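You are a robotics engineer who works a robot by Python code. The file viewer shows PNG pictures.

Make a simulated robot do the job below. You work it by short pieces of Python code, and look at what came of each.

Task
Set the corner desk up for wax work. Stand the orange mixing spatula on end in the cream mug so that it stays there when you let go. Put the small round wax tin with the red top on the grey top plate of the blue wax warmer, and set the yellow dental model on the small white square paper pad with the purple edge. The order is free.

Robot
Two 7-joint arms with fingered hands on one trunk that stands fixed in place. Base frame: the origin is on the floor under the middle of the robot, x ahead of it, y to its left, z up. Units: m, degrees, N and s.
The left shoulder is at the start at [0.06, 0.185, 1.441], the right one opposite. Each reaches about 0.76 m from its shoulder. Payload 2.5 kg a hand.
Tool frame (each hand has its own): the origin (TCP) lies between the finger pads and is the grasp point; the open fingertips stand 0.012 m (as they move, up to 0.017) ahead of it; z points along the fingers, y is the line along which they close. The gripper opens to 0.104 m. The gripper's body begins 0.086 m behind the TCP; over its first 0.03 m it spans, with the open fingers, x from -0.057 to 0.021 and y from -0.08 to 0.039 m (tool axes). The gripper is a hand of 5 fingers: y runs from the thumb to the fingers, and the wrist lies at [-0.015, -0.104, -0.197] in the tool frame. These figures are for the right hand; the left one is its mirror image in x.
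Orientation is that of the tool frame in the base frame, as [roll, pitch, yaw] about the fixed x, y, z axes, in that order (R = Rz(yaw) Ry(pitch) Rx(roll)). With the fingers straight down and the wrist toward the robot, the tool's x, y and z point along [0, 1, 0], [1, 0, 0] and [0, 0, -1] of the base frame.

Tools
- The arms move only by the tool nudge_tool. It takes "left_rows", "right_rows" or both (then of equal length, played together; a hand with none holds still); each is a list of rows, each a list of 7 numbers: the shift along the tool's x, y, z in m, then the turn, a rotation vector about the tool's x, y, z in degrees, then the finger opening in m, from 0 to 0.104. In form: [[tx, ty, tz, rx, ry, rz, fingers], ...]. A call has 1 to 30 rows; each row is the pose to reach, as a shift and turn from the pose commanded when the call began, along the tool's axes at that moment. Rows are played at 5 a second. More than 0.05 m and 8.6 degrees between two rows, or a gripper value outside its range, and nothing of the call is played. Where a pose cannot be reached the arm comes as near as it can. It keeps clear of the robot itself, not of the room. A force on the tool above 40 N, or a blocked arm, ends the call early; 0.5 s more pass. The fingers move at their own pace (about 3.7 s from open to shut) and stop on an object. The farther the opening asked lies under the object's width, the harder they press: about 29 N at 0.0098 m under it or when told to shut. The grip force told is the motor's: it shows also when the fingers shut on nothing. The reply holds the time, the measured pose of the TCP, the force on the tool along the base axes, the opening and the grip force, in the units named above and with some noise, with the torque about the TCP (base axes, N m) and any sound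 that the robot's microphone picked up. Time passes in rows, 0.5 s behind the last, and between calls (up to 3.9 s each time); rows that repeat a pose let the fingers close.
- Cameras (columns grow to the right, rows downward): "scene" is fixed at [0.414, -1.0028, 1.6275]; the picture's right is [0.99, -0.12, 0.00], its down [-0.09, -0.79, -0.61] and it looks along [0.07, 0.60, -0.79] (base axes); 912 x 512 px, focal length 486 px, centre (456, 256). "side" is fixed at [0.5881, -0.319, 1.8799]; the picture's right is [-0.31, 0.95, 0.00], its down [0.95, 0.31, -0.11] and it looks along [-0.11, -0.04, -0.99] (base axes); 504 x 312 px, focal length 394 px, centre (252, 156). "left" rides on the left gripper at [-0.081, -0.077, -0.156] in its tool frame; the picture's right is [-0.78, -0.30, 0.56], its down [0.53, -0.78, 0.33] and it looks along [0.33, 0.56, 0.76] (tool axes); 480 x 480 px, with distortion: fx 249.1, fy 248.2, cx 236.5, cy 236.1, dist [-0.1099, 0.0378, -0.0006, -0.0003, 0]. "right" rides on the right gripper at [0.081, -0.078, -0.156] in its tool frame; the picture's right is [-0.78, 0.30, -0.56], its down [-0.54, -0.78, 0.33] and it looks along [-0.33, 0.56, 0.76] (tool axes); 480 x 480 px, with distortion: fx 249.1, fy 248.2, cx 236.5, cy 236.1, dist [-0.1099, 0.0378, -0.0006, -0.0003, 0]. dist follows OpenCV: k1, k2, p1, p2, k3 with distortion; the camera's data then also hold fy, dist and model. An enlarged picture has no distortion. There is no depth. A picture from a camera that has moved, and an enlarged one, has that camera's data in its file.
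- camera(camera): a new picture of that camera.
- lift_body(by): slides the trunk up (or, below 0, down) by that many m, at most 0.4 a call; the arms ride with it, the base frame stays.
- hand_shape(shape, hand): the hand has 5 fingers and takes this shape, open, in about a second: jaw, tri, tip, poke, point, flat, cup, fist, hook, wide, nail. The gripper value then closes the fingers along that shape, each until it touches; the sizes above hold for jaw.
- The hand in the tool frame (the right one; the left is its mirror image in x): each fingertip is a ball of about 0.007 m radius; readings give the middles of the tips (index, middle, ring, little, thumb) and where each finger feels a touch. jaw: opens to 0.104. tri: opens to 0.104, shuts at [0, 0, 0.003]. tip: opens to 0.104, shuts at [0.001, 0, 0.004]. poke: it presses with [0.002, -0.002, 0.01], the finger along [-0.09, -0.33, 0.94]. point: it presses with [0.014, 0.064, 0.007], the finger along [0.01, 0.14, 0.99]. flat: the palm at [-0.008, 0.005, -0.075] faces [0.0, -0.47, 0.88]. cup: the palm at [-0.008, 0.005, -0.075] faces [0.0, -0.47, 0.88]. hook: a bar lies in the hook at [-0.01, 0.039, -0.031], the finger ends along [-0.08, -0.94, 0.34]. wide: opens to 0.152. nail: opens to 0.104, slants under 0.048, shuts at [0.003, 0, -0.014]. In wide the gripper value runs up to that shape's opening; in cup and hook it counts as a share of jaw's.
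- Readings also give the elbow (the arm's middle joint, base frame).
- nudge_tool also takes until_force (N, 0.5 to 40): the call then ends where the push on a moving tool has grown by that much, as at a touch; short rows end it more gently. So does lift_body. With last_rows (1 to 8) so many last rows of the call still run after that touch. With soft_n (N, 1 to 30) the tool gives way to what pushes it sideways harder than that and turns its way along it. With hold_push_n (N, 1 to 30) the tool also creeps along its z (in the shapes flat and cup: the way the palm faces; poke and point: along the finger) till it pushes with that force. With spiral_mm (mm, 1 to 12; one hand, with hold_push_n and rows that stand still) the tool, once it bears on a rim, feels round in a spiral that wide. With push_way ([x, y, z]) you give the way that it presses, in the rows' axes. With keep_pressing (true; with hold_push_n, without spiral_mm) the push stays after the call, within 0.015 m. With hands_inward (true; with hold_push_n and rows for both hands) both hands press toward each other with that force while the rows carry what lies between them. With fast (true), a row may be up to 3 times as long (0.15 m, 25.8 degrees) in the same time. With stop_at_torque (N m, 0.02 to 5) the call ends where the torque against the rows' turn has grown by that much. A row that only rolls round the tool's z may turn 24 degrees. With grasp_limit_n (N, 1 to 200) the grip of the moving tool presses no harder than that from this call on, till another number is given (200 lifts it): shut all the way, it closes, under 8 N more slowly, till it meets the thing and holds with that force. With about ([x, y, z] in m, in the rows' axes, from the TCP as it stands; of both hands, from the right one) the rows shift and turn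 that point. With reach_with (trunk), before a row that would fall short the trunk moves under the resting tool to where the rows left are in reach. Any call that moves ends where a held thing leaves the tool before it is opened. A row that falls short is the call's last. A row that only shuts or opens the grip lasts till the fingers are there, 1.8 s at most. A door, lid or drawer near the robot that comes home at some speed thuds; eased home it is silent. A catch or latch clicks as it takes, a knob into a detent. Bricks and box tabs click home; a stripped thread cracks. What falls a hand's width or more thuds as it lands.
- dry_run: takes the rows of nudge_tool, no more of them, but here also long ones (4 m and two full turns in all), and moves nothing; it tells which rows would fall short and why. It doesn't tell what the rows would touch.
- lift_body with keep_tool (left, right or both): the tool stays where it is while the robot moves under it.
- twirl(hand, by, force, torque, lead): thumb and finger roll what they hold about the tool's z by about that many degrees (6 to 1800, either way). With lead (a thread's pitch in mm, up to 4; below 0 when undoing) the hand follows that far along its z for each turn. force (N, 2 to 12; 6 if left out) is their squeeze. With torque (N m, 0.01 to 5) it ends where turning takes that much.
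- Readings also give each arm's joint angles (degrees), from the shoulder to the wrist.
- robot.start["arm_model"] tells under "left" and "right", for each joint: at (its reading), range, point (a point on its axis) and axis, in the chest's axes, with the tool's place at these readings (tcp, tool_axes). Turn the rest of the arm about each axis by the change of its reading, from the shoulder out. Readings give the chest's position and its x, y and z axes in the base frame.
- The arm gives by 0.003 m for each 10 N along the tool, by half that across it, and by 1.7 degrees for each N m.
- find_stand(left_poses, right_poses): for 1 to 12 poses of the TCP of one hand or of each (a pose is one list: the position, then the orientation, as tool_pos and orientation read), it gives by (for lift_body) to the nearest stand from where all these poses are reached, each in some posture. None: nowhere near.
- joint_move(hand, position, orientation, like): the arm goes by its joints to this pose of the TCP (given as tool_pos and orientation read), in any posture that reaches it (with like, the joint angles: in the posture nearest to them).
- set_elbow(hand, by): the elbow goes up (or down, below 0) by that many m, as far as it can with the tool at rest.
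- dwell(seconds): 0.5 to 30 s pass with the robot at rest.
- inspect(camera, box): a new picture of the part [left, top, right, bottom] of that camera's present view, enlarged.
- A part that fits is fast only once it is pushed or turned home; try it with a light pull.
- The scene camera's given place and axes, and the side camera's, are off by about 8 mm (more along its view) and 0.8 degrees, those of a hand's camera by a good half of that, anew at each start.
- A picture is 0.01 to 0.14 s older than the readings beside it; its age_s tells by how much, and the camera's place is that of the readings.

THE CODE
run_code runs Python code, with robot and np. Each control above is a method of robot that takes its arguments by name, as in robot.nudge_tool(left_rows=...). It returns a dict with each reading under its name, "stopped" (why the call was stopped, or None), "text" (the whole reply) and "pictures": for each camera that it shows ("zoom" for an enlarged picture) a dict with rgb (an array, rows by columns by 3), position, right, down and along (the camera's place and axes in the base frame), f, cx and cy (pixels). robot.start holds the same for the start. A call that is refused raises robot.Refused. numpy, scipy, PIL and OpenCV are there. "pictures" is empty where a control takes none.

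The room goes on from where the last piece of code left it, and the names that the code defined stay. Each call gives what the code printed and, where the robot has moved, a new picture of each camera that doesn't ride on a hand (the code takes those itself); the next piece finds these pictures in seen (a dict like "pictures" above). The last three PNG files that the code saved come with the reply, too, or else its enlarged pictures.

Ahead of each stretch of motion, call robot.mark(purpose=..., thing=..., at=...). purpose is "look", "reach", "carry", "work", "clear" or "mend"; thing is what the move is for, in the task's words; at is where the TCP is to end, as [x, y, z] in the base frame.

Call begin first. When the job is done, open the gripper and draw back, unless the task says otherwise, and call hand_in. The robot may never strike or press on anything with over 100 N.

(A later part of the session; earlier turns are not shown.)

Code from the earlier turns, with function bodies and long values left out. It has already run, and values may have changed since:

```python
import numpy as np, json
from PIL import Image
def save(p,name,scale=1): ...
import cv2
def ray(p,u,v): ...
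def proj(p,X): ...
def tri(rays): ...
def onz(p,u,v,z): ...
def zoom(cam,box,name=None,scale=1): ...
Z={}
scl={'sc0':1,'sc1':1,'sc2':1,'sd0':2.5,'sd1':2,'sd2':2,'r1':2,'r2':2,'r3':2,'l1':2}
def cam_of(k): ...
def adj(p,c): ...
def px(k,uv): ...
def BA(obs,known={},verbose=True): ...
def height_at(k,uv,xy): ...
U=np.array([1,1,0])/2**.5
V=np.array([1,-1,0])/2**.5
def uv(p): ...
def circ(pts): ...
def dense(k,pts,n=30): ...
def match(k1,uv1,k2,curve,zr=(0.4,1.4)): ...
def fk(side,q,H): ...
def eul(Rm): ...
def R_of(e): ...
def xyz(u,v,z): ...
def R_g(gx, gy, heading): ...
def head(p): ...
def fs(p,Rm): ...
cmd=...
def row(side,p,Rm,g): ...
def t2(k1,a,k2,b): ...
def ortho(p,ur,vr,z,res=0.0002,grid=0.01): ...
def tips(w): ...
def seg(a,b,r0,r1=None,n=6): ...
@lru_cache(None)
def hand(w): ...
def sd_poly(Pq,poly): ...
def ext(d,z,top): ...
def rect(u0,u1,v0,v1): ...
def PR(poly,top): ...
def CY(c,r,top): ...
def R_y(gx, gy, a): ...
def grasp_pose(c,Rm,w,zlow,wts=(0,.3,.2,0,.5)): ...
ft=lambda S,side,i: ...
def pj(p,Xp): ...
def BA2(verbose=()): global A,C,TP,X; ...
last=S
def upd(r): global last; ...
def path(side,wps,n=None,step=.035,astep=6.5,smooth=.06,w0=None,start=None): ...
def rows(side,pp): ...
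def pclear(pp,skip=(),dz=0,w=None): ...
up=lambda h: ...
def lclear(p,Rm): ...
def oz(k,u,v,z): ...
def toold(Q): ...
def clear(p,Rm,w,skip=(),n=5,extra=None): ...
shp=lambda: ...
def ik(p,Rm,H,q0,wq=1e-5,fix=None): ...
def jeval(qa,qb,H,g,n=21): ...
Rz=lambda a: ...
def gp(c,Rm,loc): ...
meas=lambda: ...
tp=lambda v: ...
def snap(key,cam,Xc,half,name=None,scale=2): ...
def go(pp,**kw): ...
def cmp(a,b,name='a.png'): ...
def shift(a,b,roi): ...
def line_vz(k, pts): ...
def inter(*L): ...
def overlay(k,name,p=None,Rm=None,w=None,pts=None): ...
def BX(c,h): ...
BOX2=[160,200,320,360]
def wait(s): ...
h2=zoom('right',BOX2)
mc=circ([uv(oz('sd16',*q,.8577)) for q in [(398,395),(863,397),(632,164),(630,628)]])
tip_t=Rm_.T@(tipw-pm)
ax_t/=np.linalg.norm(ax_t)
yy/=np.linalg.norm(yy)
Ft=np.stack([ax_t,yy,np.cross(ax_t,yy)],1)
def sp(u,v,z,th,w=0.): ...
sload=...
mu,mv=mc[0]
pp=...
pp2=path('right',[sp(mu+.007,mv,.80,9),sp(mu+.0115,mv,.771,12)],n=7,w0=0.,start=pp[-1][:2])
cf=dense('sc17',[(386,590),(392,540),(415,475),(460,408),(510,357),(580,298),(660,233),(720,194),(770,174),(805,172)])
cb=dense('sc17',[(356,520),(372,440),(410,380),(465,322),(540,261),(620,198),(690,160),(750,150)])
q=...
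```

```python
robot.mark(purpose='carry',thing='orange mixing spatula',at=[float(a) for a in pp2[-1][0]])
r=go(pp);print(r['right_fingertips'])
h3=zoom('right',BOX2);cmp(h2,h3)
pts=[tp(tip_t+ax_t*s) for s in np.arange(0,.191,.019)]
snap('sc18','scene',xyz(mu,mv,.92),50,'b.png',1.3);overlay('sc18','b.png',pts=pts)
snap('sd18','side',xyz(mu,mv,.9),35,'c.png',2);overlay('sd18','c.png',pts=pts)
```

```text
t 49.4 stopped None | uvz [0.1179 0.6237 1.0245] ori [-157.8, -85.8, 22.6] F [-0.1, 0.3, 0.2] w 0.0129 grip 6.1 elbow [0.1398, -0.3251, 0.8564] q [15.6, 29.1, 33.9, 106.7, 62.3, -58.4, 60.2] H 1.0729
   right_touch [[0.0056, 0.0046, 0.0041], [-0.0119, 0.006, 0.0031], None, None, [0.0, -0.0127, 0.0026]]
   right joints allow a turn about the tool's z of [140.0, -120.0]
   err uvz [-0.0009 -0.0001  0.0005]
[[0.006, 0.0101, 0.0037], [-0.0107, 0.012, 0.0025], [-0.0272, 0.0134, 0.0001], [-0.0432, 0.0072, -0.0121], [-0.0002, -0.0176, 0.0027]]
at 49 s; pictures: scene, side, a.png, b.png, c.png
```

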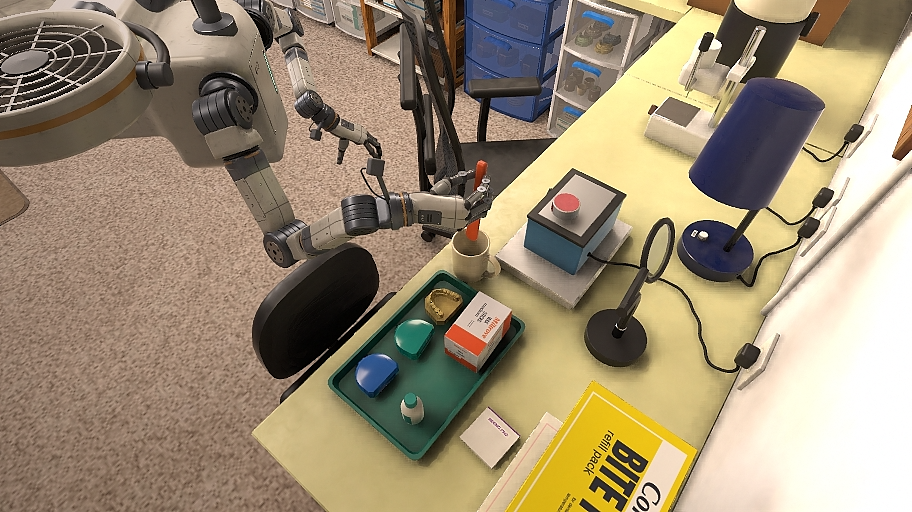

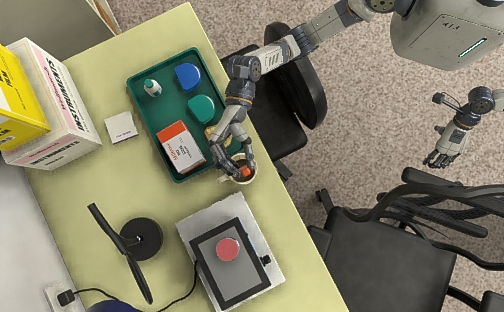

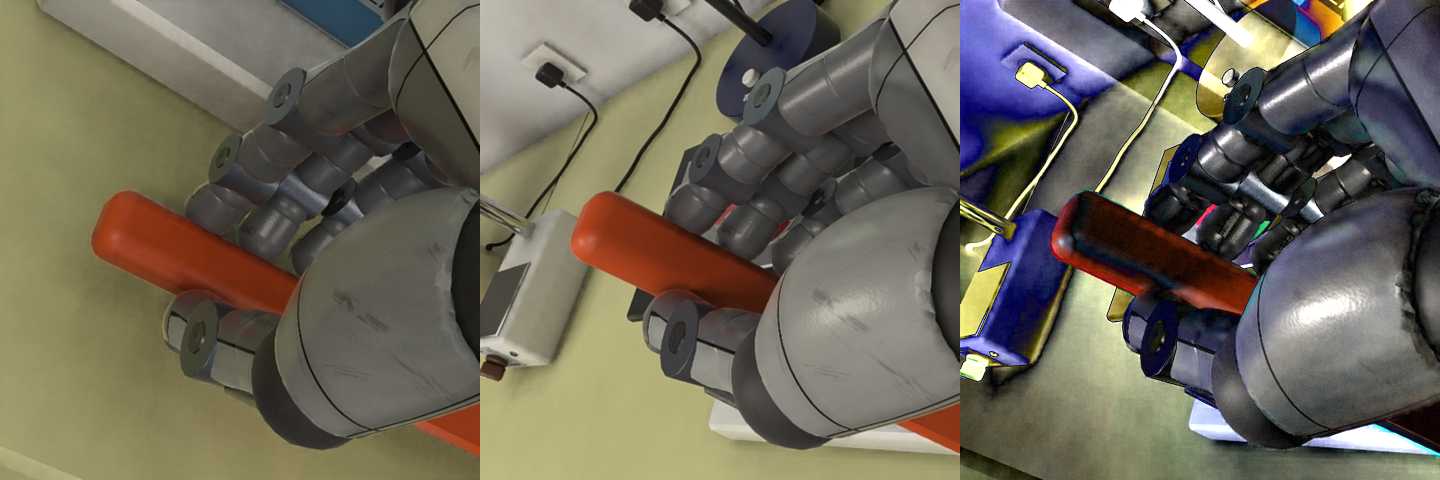

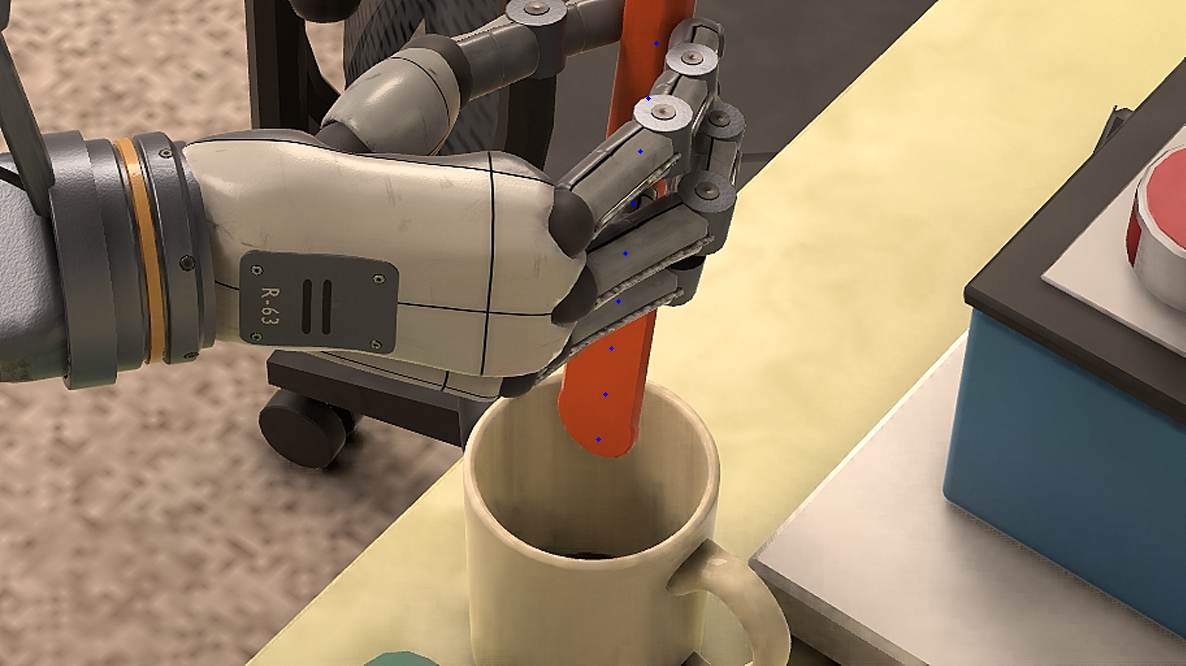

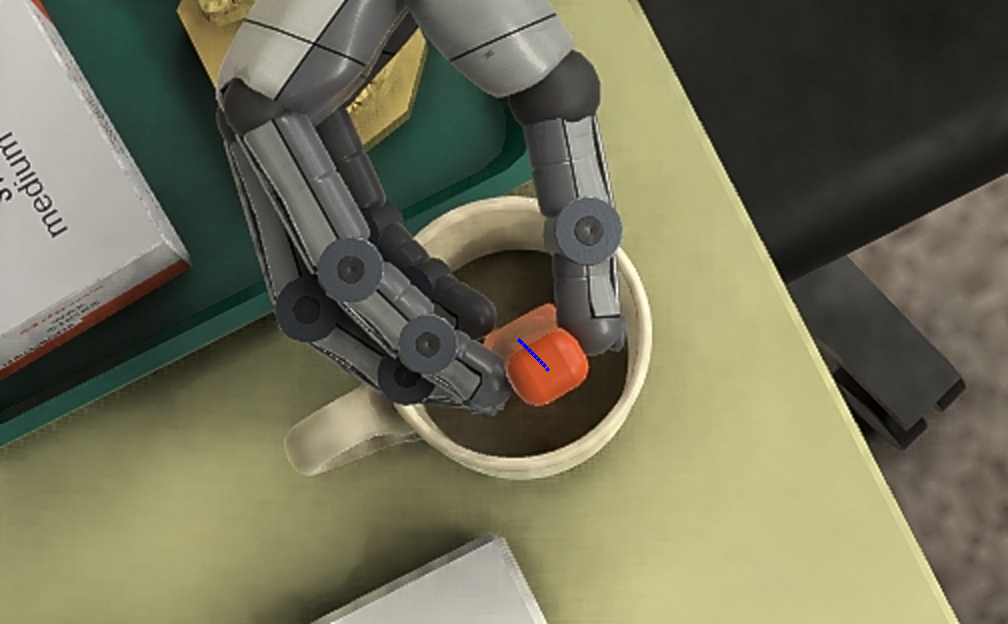

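```python
pp2=path('right',[sp(mu+.007,mv,.80,9),sp(mu+.012,mv,.774,12)],n=7,w0=0.)+[sp(mu+.012,mv,z,12) for z in (.772,.770,.768,.766)]
r=go(pp2,until_force=2.2);print(uv(tp(tip_t)))
h4=zoom('right',BOX2);cmp(h3,h4)
pts=[tp(tip_t+ax_t*s) for s in np.arange(0,.191,.019)]
snap('sc18','scene',xyz(mu,mv,.88),50,'b.png',1.3)
snap('sd18','side',xyz(mu,mv,.9),30,'c.png',2);overlay('sd18','c.png',pts=pts)
```

```text
t 54.7 stopped stopped in row 11 (right hand): the force on the tool changed by as much as was asked; the commanded pose now lies on the row's line, as far along as the tool got | uvz [0.1365 0.6235 0.9256] ori [-169.6, -81.8, 34.5] F [0.3, -1.2, -0.2] w 0.0124 grip 5.9 elbow [0.1143, -0.2961, 0.8334] q [9.3, 22.2, 30.7, 100.2, 63.9, -49.5, 45.3] H 1.0728
   right_touch [[0.0054, 0.005, 0.0047], [-0.0124, 0.0052, 0.0034], None, None, [0.0007, -0.0118, 0.0027]]
   right joints allow a turn about the tool's z of [140.0, -100.0]
   stopped in row 11 (right hand) the force on the tool changed by as much as was asked; the commanded pose now lies on the row's line, as far along as the tool got
[0.1103 0.6199 0.771 ]
at 55 s; pictures: scene, side, a.png, b.png, c.png
```

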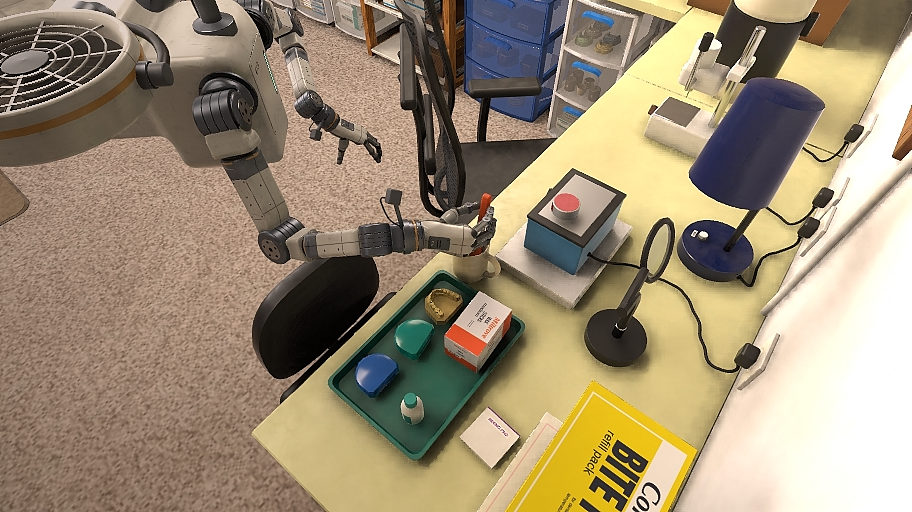

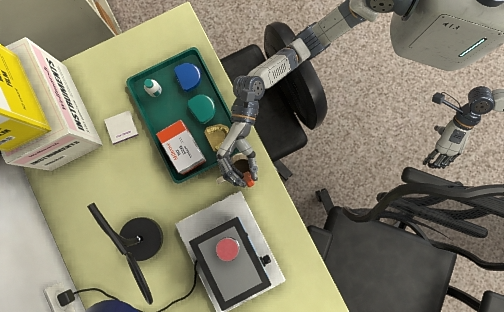

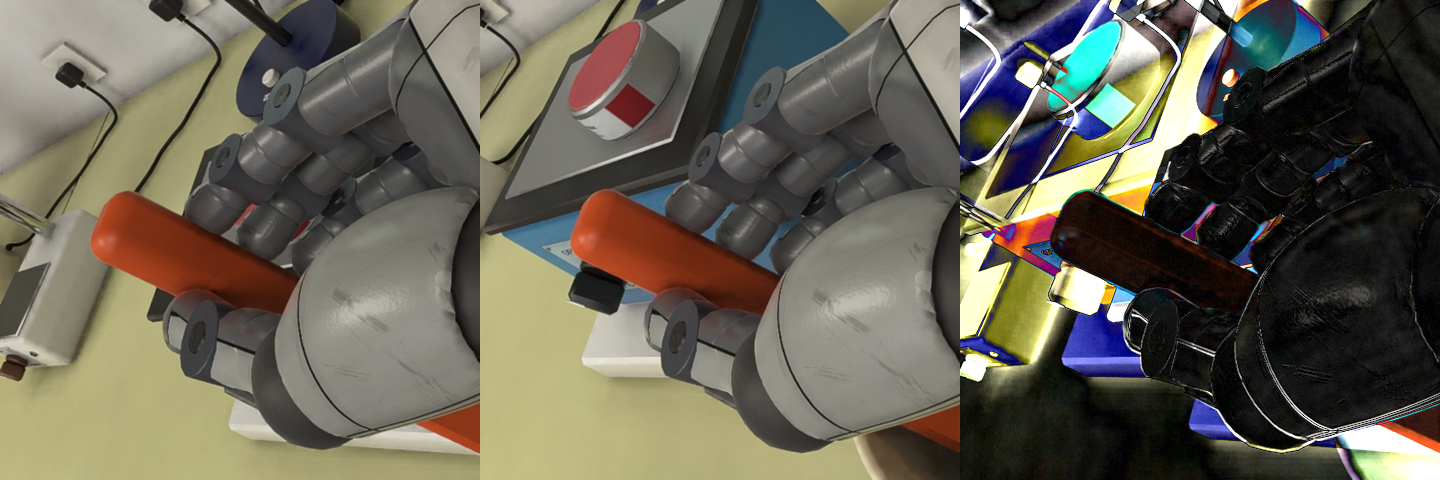

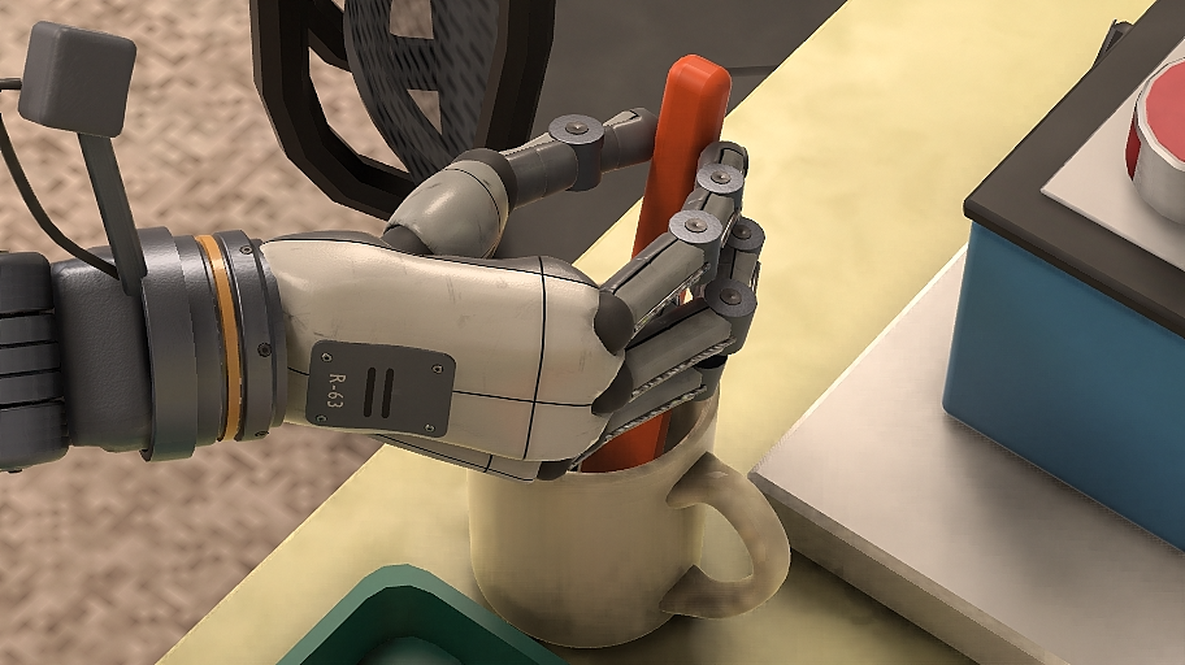

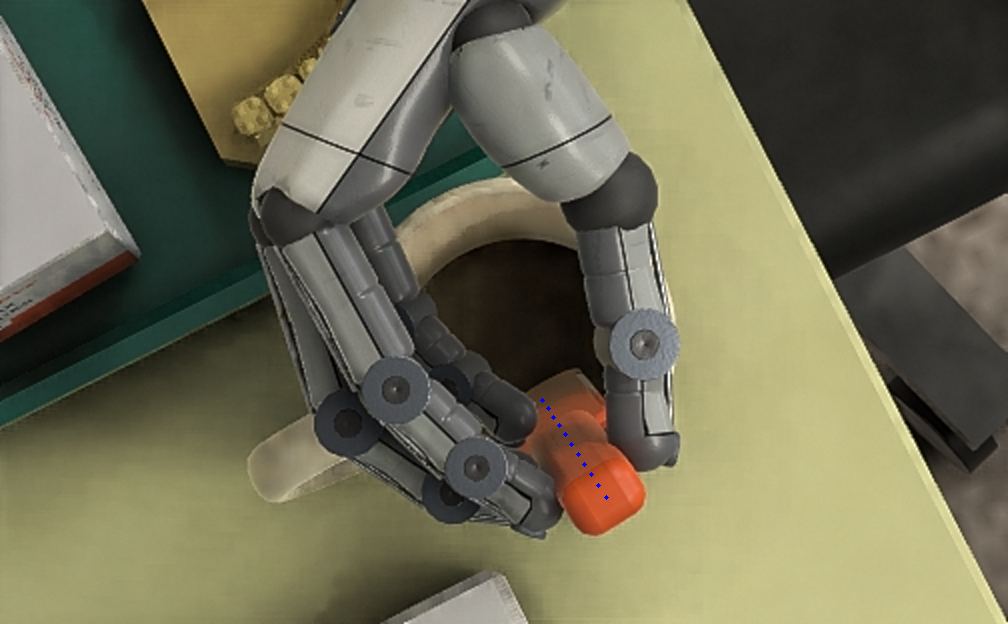

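```python
p0,R0=cmd['right'];pe=p0-U*.04+up(.004)
robot.mark(purpose='clear',thing='orange mixing spatula',at=[float(a) for a in pe])
r=go([(p0,R0,.03),(p0-U*.004,R0,.036),(p0-U*.014+up(.001),R0,.042),(p0-U*.03+up(.003),R0,.048),(pe,R0,.054)])
snap('sc19','scene',xyz(mu,mv,.88),50,'b.png',1.3)
snap('sd19','side',xyz(mu+.02,mv,.9),30,'c.png',2);
```

```text
t 57.0 stopped None | uvz [0.096  0.6231 0.9288] ori [-169.8, -81.7, 34.7] F [0.8, 0.6, 0.1] w 0.0528 grip 0.0 elbow [0.0974, -0.3117, 0.836] q [5.1, 24.9, 36.6, 100.9, 70.8, -52.3, 42.4] H 1.0729
   right joints allow a turn about the tool's z of [140.0, -100.0]
   err uvz [-0.0005 -0.0004 -0.0008]
at 57 s; pictures: scene, side, b.png, c.png
```

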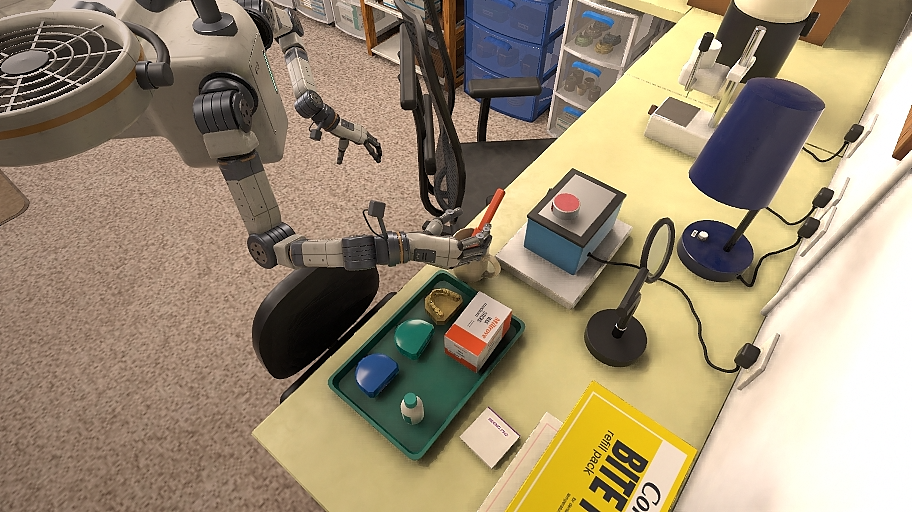

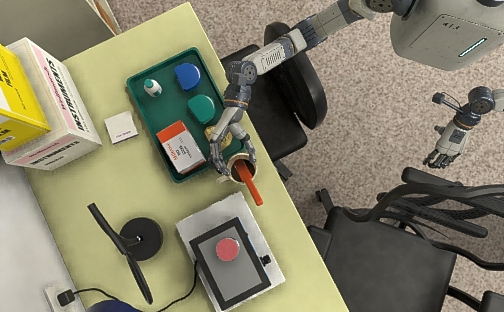

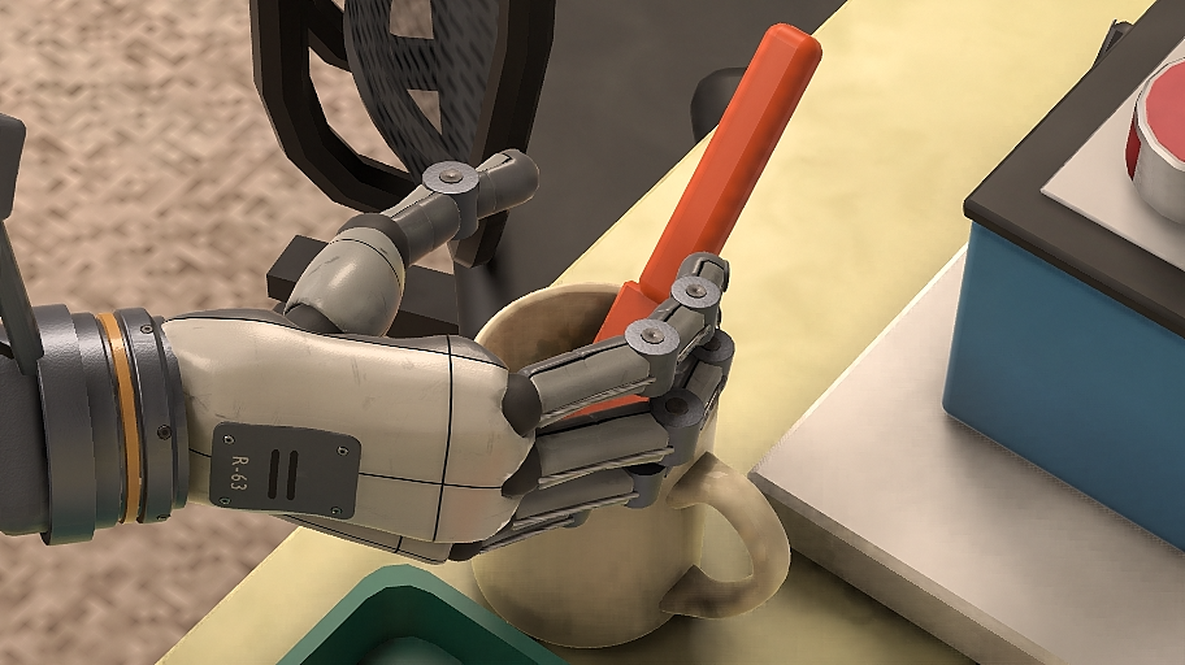

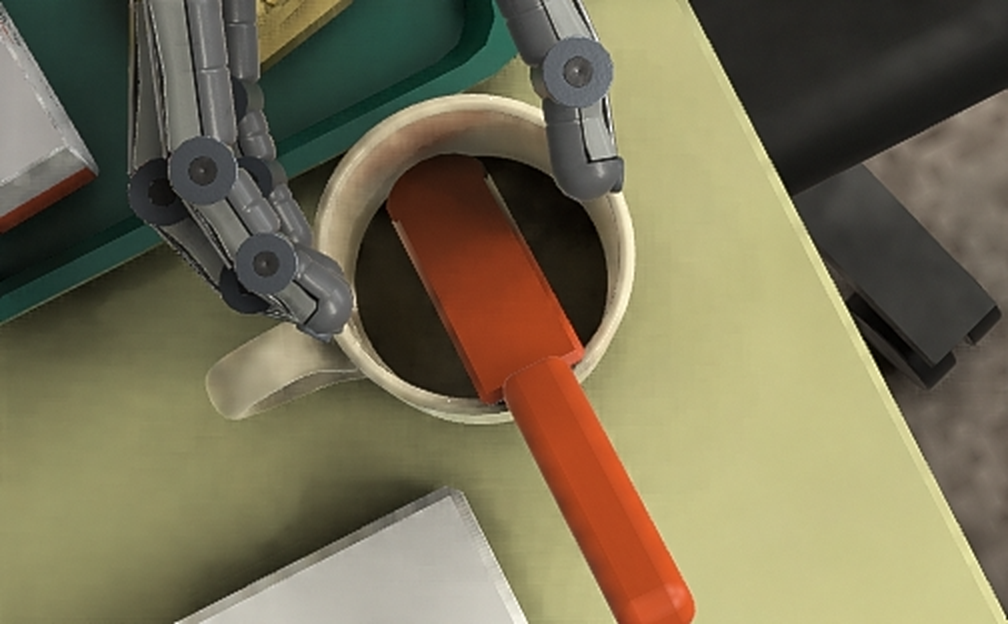

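```python
top,e=t2('sc19',(794,38),'sd19',(658,610));print(uv(top),e)
nk,e=t2('sc19',(626,283),'sd19',(582,351));print(uv(nk),e)
d_=uv(top)-uv(nk);ang=np.degrees(np.arctan2(d_[0],d_[2]));print(ang,np.hypot(d_[0],d_[2]),'tip',uv(nk)[0]-.095*np.sin(np.radians(ang)),uv(nk)[2]-.095*np.cos(np.radians(ang)))
save(robot.camera(camera='right')['pictures']['right'],'a.png',1.6)
save(robot.camera(camera='left')['pictures']['left'],'b.png',1.6)
```

```text
[0.1977 0.6206 0.9304] [7.862899906004595e-05, 7.862899906016152e-05]
[0.1335 0.6074 0.8646] [8.802427170609097e-05, 8.802427170625437e-05]
44.29318323035859 0.0919342898665665 tip 0.06717913414739013 0.796613811384135
at 57 s; pictures: a.png, b.png
```

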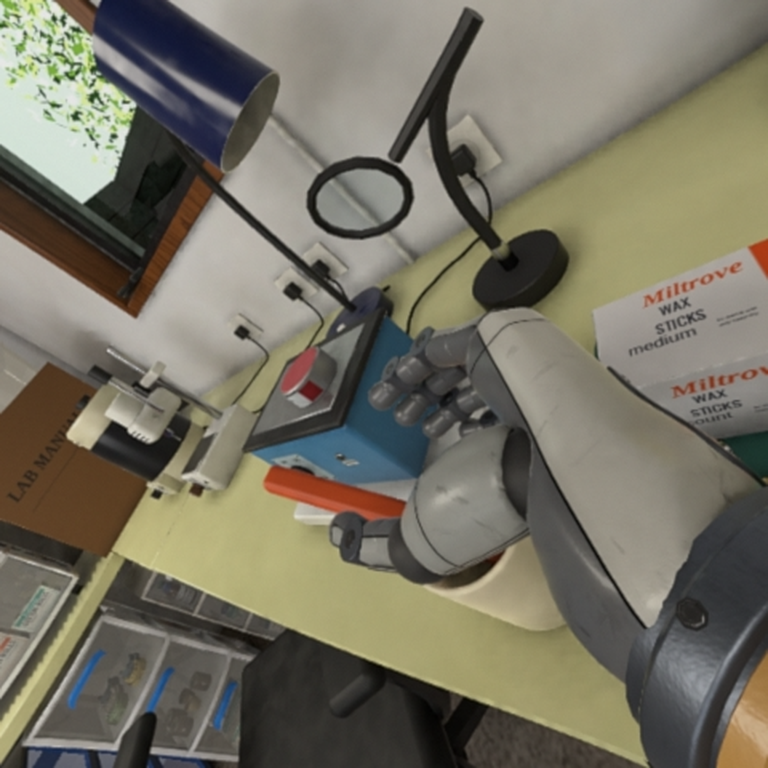

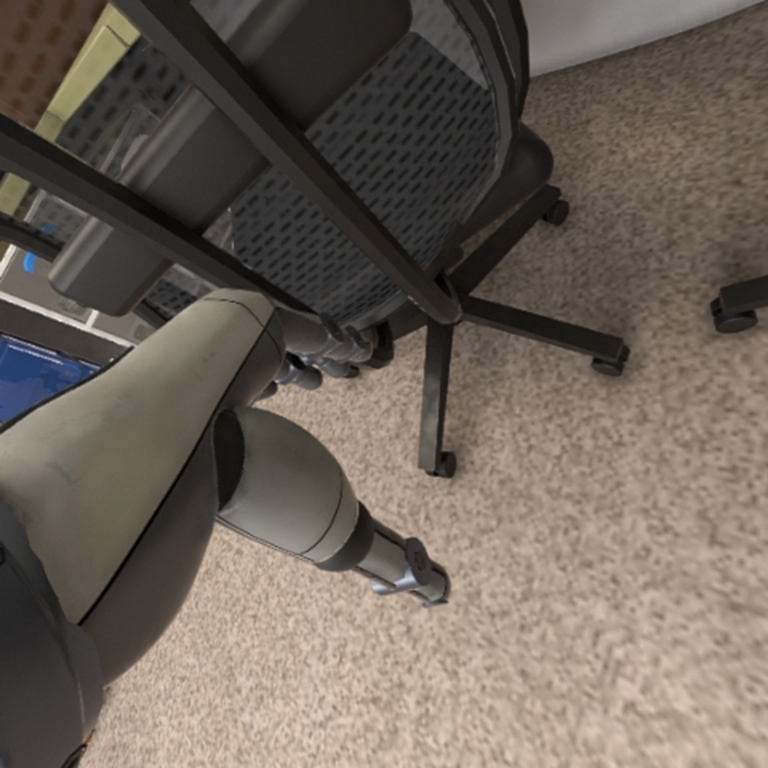

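```python
a=np.radians(44.3);axw=U*np.sin(a)+up(np.cos(a));gc=top-axw*.030
tip_t=np.array([-.157,0,-.004]);ax_t=np.array([1,0,.045]);ax_t/=np.linalg.norm(ax_t);Ft=np.stack([ax_t,[0,1,0],np.cross(ax_t,[0,1,0])],1)
tw=uv(gc-axw*.157);print(tw)
G=sp(tw[0],tw[1]+.001,tw[2],44.3,.04)
pp=path('right',[(G[0]-G[1][:,2]*.03,G[1],.044),G],n=9,w0=.054,smooth=.1)
print(pclear(pp),robot.dry_run(right_rows=rows('right',pp))['text'])
robot.mark(purpose='mend',thing='orange mixing spatula',at=[float(a) for a in G[0]])
r=go(pp)
pts=[tp(tip_t+ax_t*s) for s in np.arange(0,.191,.019)]
snap('sc18','scene',xyz(mu+.04,mv,.89),40,'b.png',1.3);overlay('sc18','b.png',pts=pts)
snap('r12','right',tp([0,0,0]),80,'a.png',1.6);overlay('r12','a.png',pts=pts)
```

```text
[0.0671 0.6206 0.7966]
[(23.5, 'mug', 'l2', 8), (33.1, 'mughandle', 'l2', 0), (38.2, 'warmer', 'i2', 8), (62.0, 'box', 'l0', 0), (84.0, 'tin', 'i2', 8), (91.9, 'slab', 'l2', 8)] every row is in reach
right fingertips at the last pose, as now bent (base frame): [[0.593, -0.335, 0.913], [0.585, -0.343, 0.9], [0.575, -0.353, 0.89], [0.563, -0.367, 0.888], [0.54, -0.29, 0.909]]
t 59.2 stopped None | uvz [0.1746 0.6225 0.9101] ori [179.8, -48.1, 45.0] F [0.0, 0.7, 0.2] w 0.0412 grip 0.0 elbow [0.1643, -0.3466, 0.8809] q [23.3, 36.4, 8.0, 102.6, 36.4, -70.4, 63.3] H 1.0729
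   right joints allow a turn about the tool's z of [120.0, -120.0]
   err uvz [-0.      0.0008 -0.001 ]
at 59 s; pictures: scene, side, b.png, a.png
```

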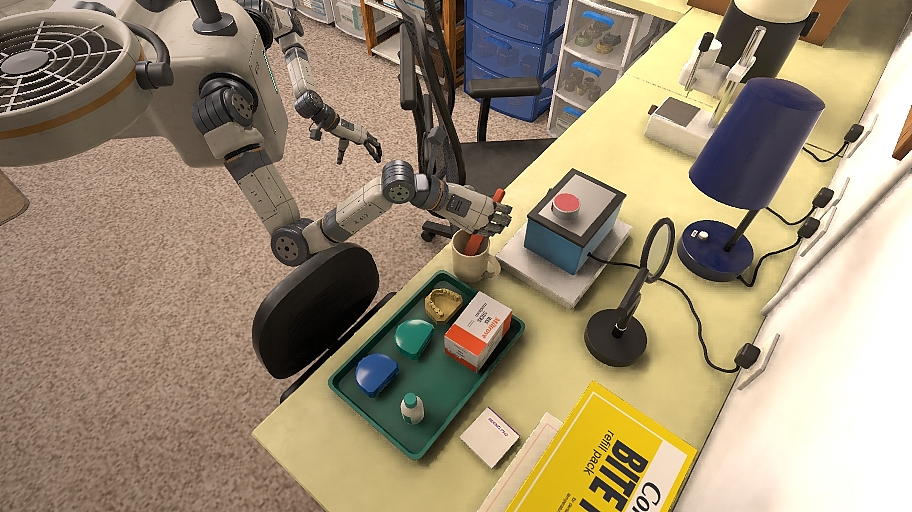

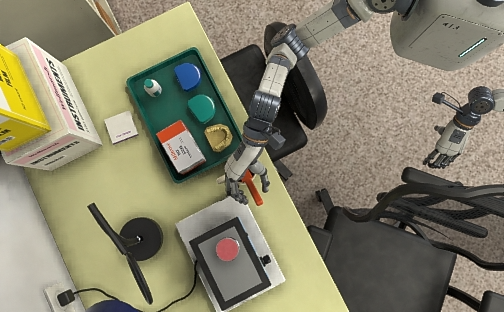

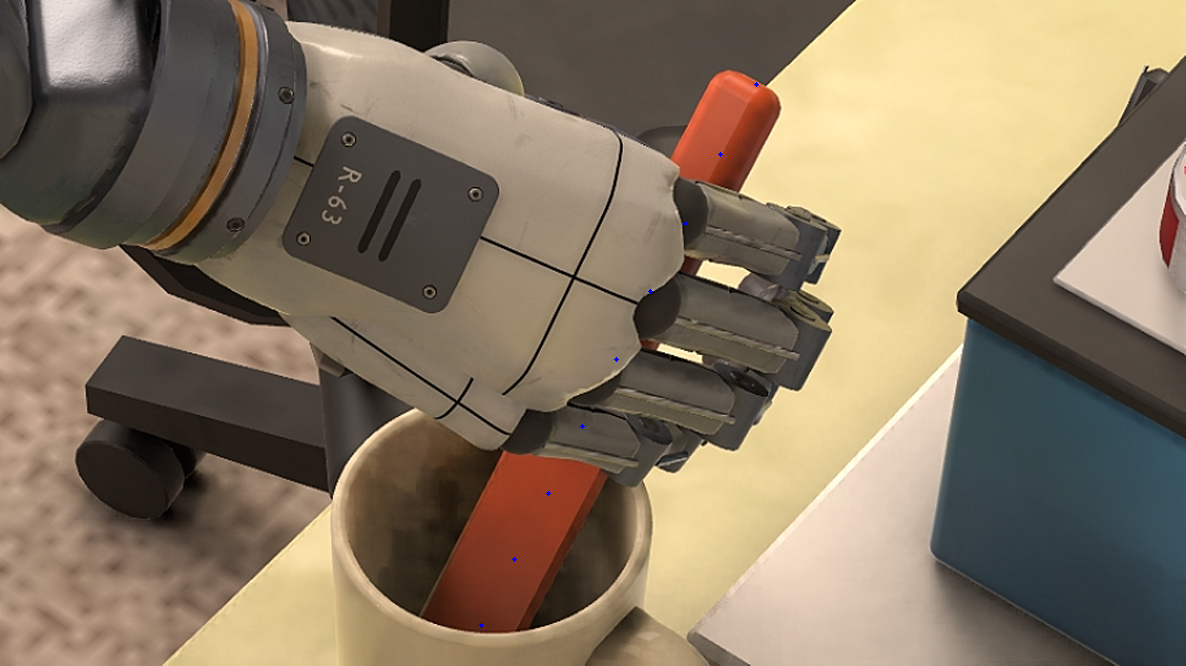

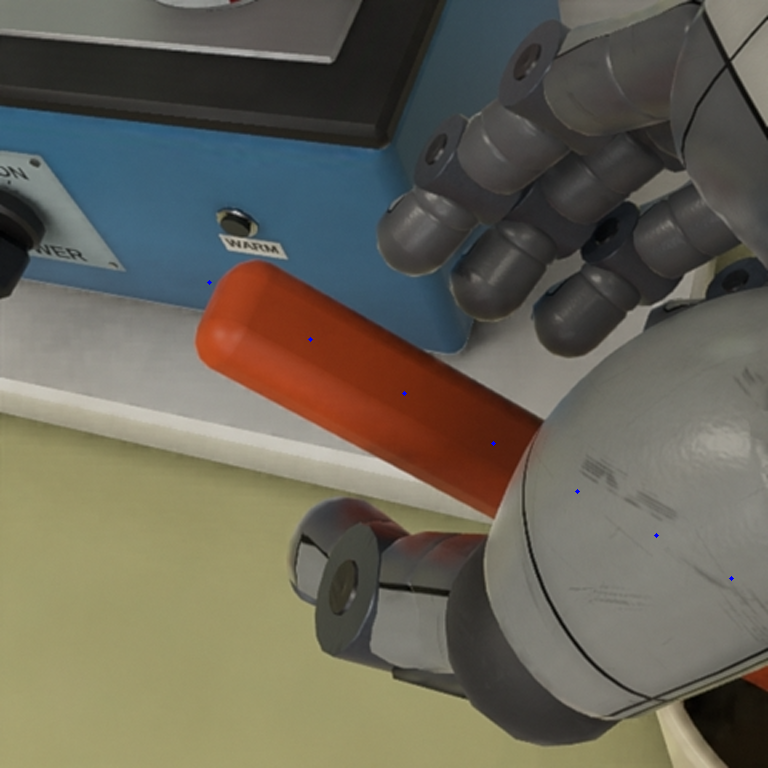

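```python
p0,R0=cmd['right']
r=go([(p0,R0,0.)]*4,grasp_limit_n=6);print(r['right_fingertips'])
tip_t=np.array([-.158,-.002,-.004]);pts=[tp(tip_t+ax_t*s) for s in np.arange(0,.191,.019)]
snap('sc18','scene',xyz(mu+.04,mv,.89),40,'b.png',1.3);overlay('sc18','b.png',pts=pts)
snap('sd18','side',xyz(mu+.04,mv,.89),30,'c.png',2);overlay('sd18','c.png',pts=pts)
h5=zoom('right',BOX2);cmp(h4,h5)
```

```text
t 61.5 stopped None | uvz [0.1742 0.6218 0.9116] ori [179.8, -48.1, 45.0] F [0.5, -0.2, -0.2] w 0.0132 grip 6.3 elbow [0.1643, -0.3466, 0.8809] q [23.5, 36.4, 7.9, 102.6, 36.4, -70.4, 63.2] H 1.0729
   left_mean force [-0.19, -0.04, 0.07]
   right_mean force [0.08, -0.15, 0.39]
   right_touch [[0.0057, 0.0084, 0.0038], [-0.0113, 0.0072, 0.0043], [-0.027, 0.0078, 0.0002], None, [-0.0001, -0.0105, 0.0031]]
   right joints allow a turn about the tool's z of [120.0, -120.0]
   err uvz [-0.0004  0.0001  0.0005]
[[0.0045, 0.0133, 0.0046], [-0.0107, 0.0114, 0.0047], [-0.0283, 0.0119, 0.0007], [-0.0418, 0.0091, -0.0126], [0.0006, -0.0161, 0.0029]]
at 62 s; pictures: scene, side, b.png, c.png, a.png
```

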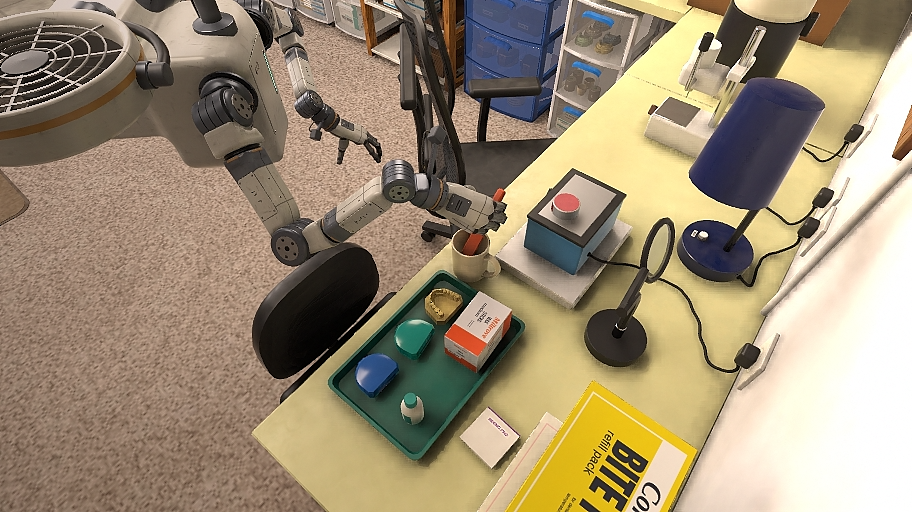

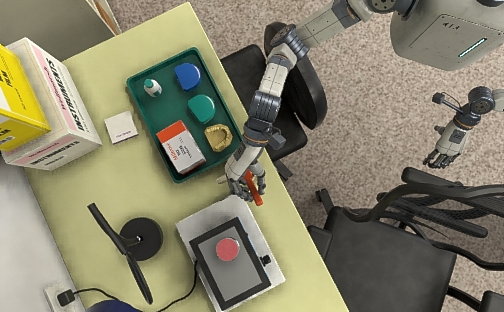

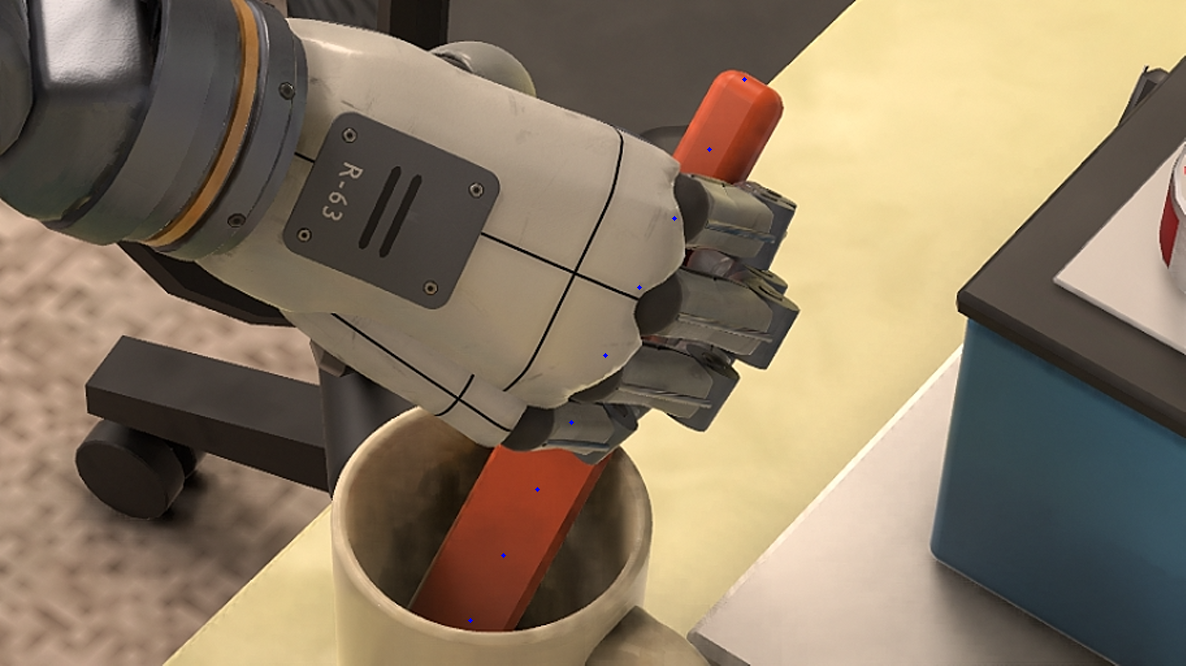

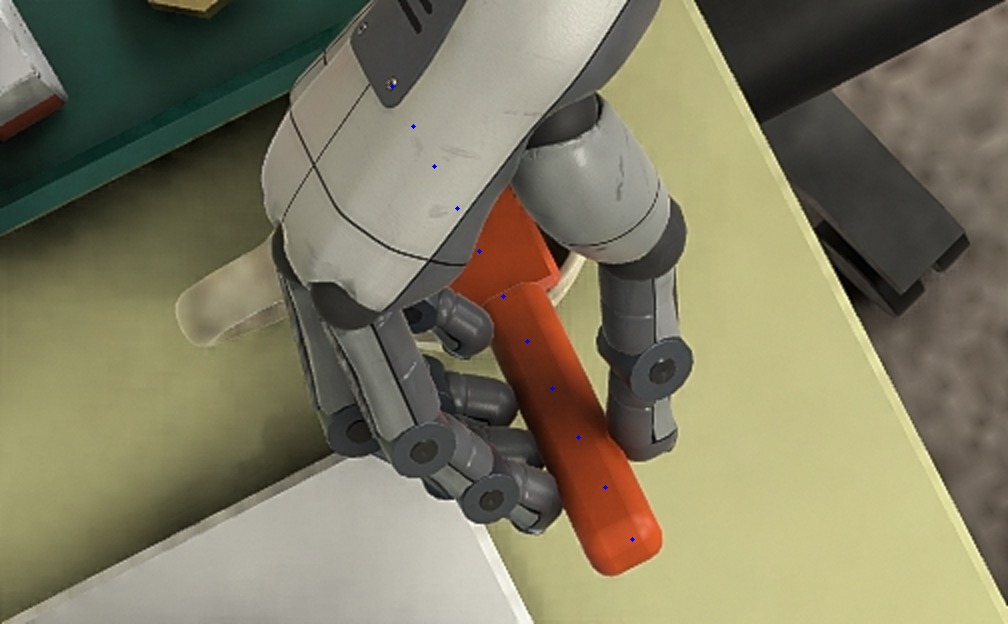

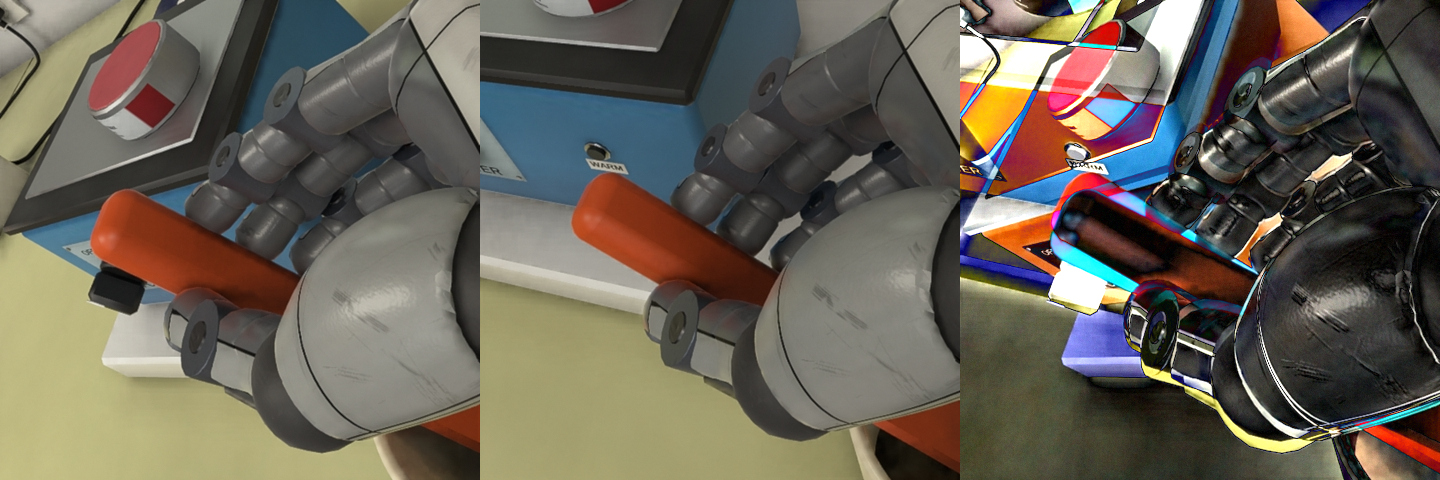

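```python
tip_t=np.array([-.158,-.004,-.004]);ax_t=np.array([1,.018,.045]);ax_t/=np.linalg.norm(ax_t)
yy=np.array([0,1.,0]);yy=yy-ax_t*(yy@ax_t);yy/=np.linalg.norm(yy);Ft=np.stack([ax_t,yy,np.cross(ax_t,yy)],1)
pp=path('right',[sp(mu-.024,mv,.795,31),sp(mu-.015,mv,.776,23)],n=7,w0=0.,smooth=.1)+[sp(mu-.015,mv,z,23) for z in (.773,.771,.769,.767,.765)]
print(pclear(pp,w=.014))
robot.mark(purpose='mend',thing='orange mixing spatula',at=[float(a) for a in pp[-3][0]])
r=go(pp,until_force=2.2);print(uv(tp(tip_t)))
pts=[tp(tip_t+ax_t*s) for s in np.arange(0,.191,.019)]
snap('sc18','scene',xyz(mu+.02,mv,.89),40,'b.png',1.3);overlay('sc18','b.png',pts=pts)
snap('sd18','side',xyz(mu+.02,mv,.89),26,'c.png',2.5);overlay('sd18','c.png',pts=pts)
snap('r13','right',xyz(mu+.03,mv,.86),45,'a.png',1.8);overlay('r13','a.png',pts=pts)
```

```text
[(11.3, 'mug', 'l2', 11), (24.3, 'mughandle', 'l1', 11), (49.7, 'warmer', 'm1', 0), (74.1, 'box', 'palm', 11), (86.0, 'slab', 'l2', 11), (94.4, 'tin', 'i1', 0)]
t 64.9 stopped None | uvz [0.1442 0.6218 0.9104] ori [177.3, -69.6, 47.9] F [-0.1, 0.2, 0.9] w 0.0136 grip 6.2 elbow [0.1133, -0.3245, 0.8488] q [8.6, 29.3, 24.3, 102.3, 55.2, -51.4, 51.1] H 1.0729
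   right_touch [[0.0077, 0.0084, 0.0034], [-0.0113, 0.0059, 0.0029], [-0.0264, 0.005, -0.0001], None, [0.0, -0.0108, 0.0026]]
   right joints allow a turn about the tool's z of [140.0, -110.0]
   err uvz [ 0.001   0.0004 -0.0013]
[0.0854 0.6205 0.7636]
at 65 s; pictures: scene, side, b.png, c.png, a.png
```

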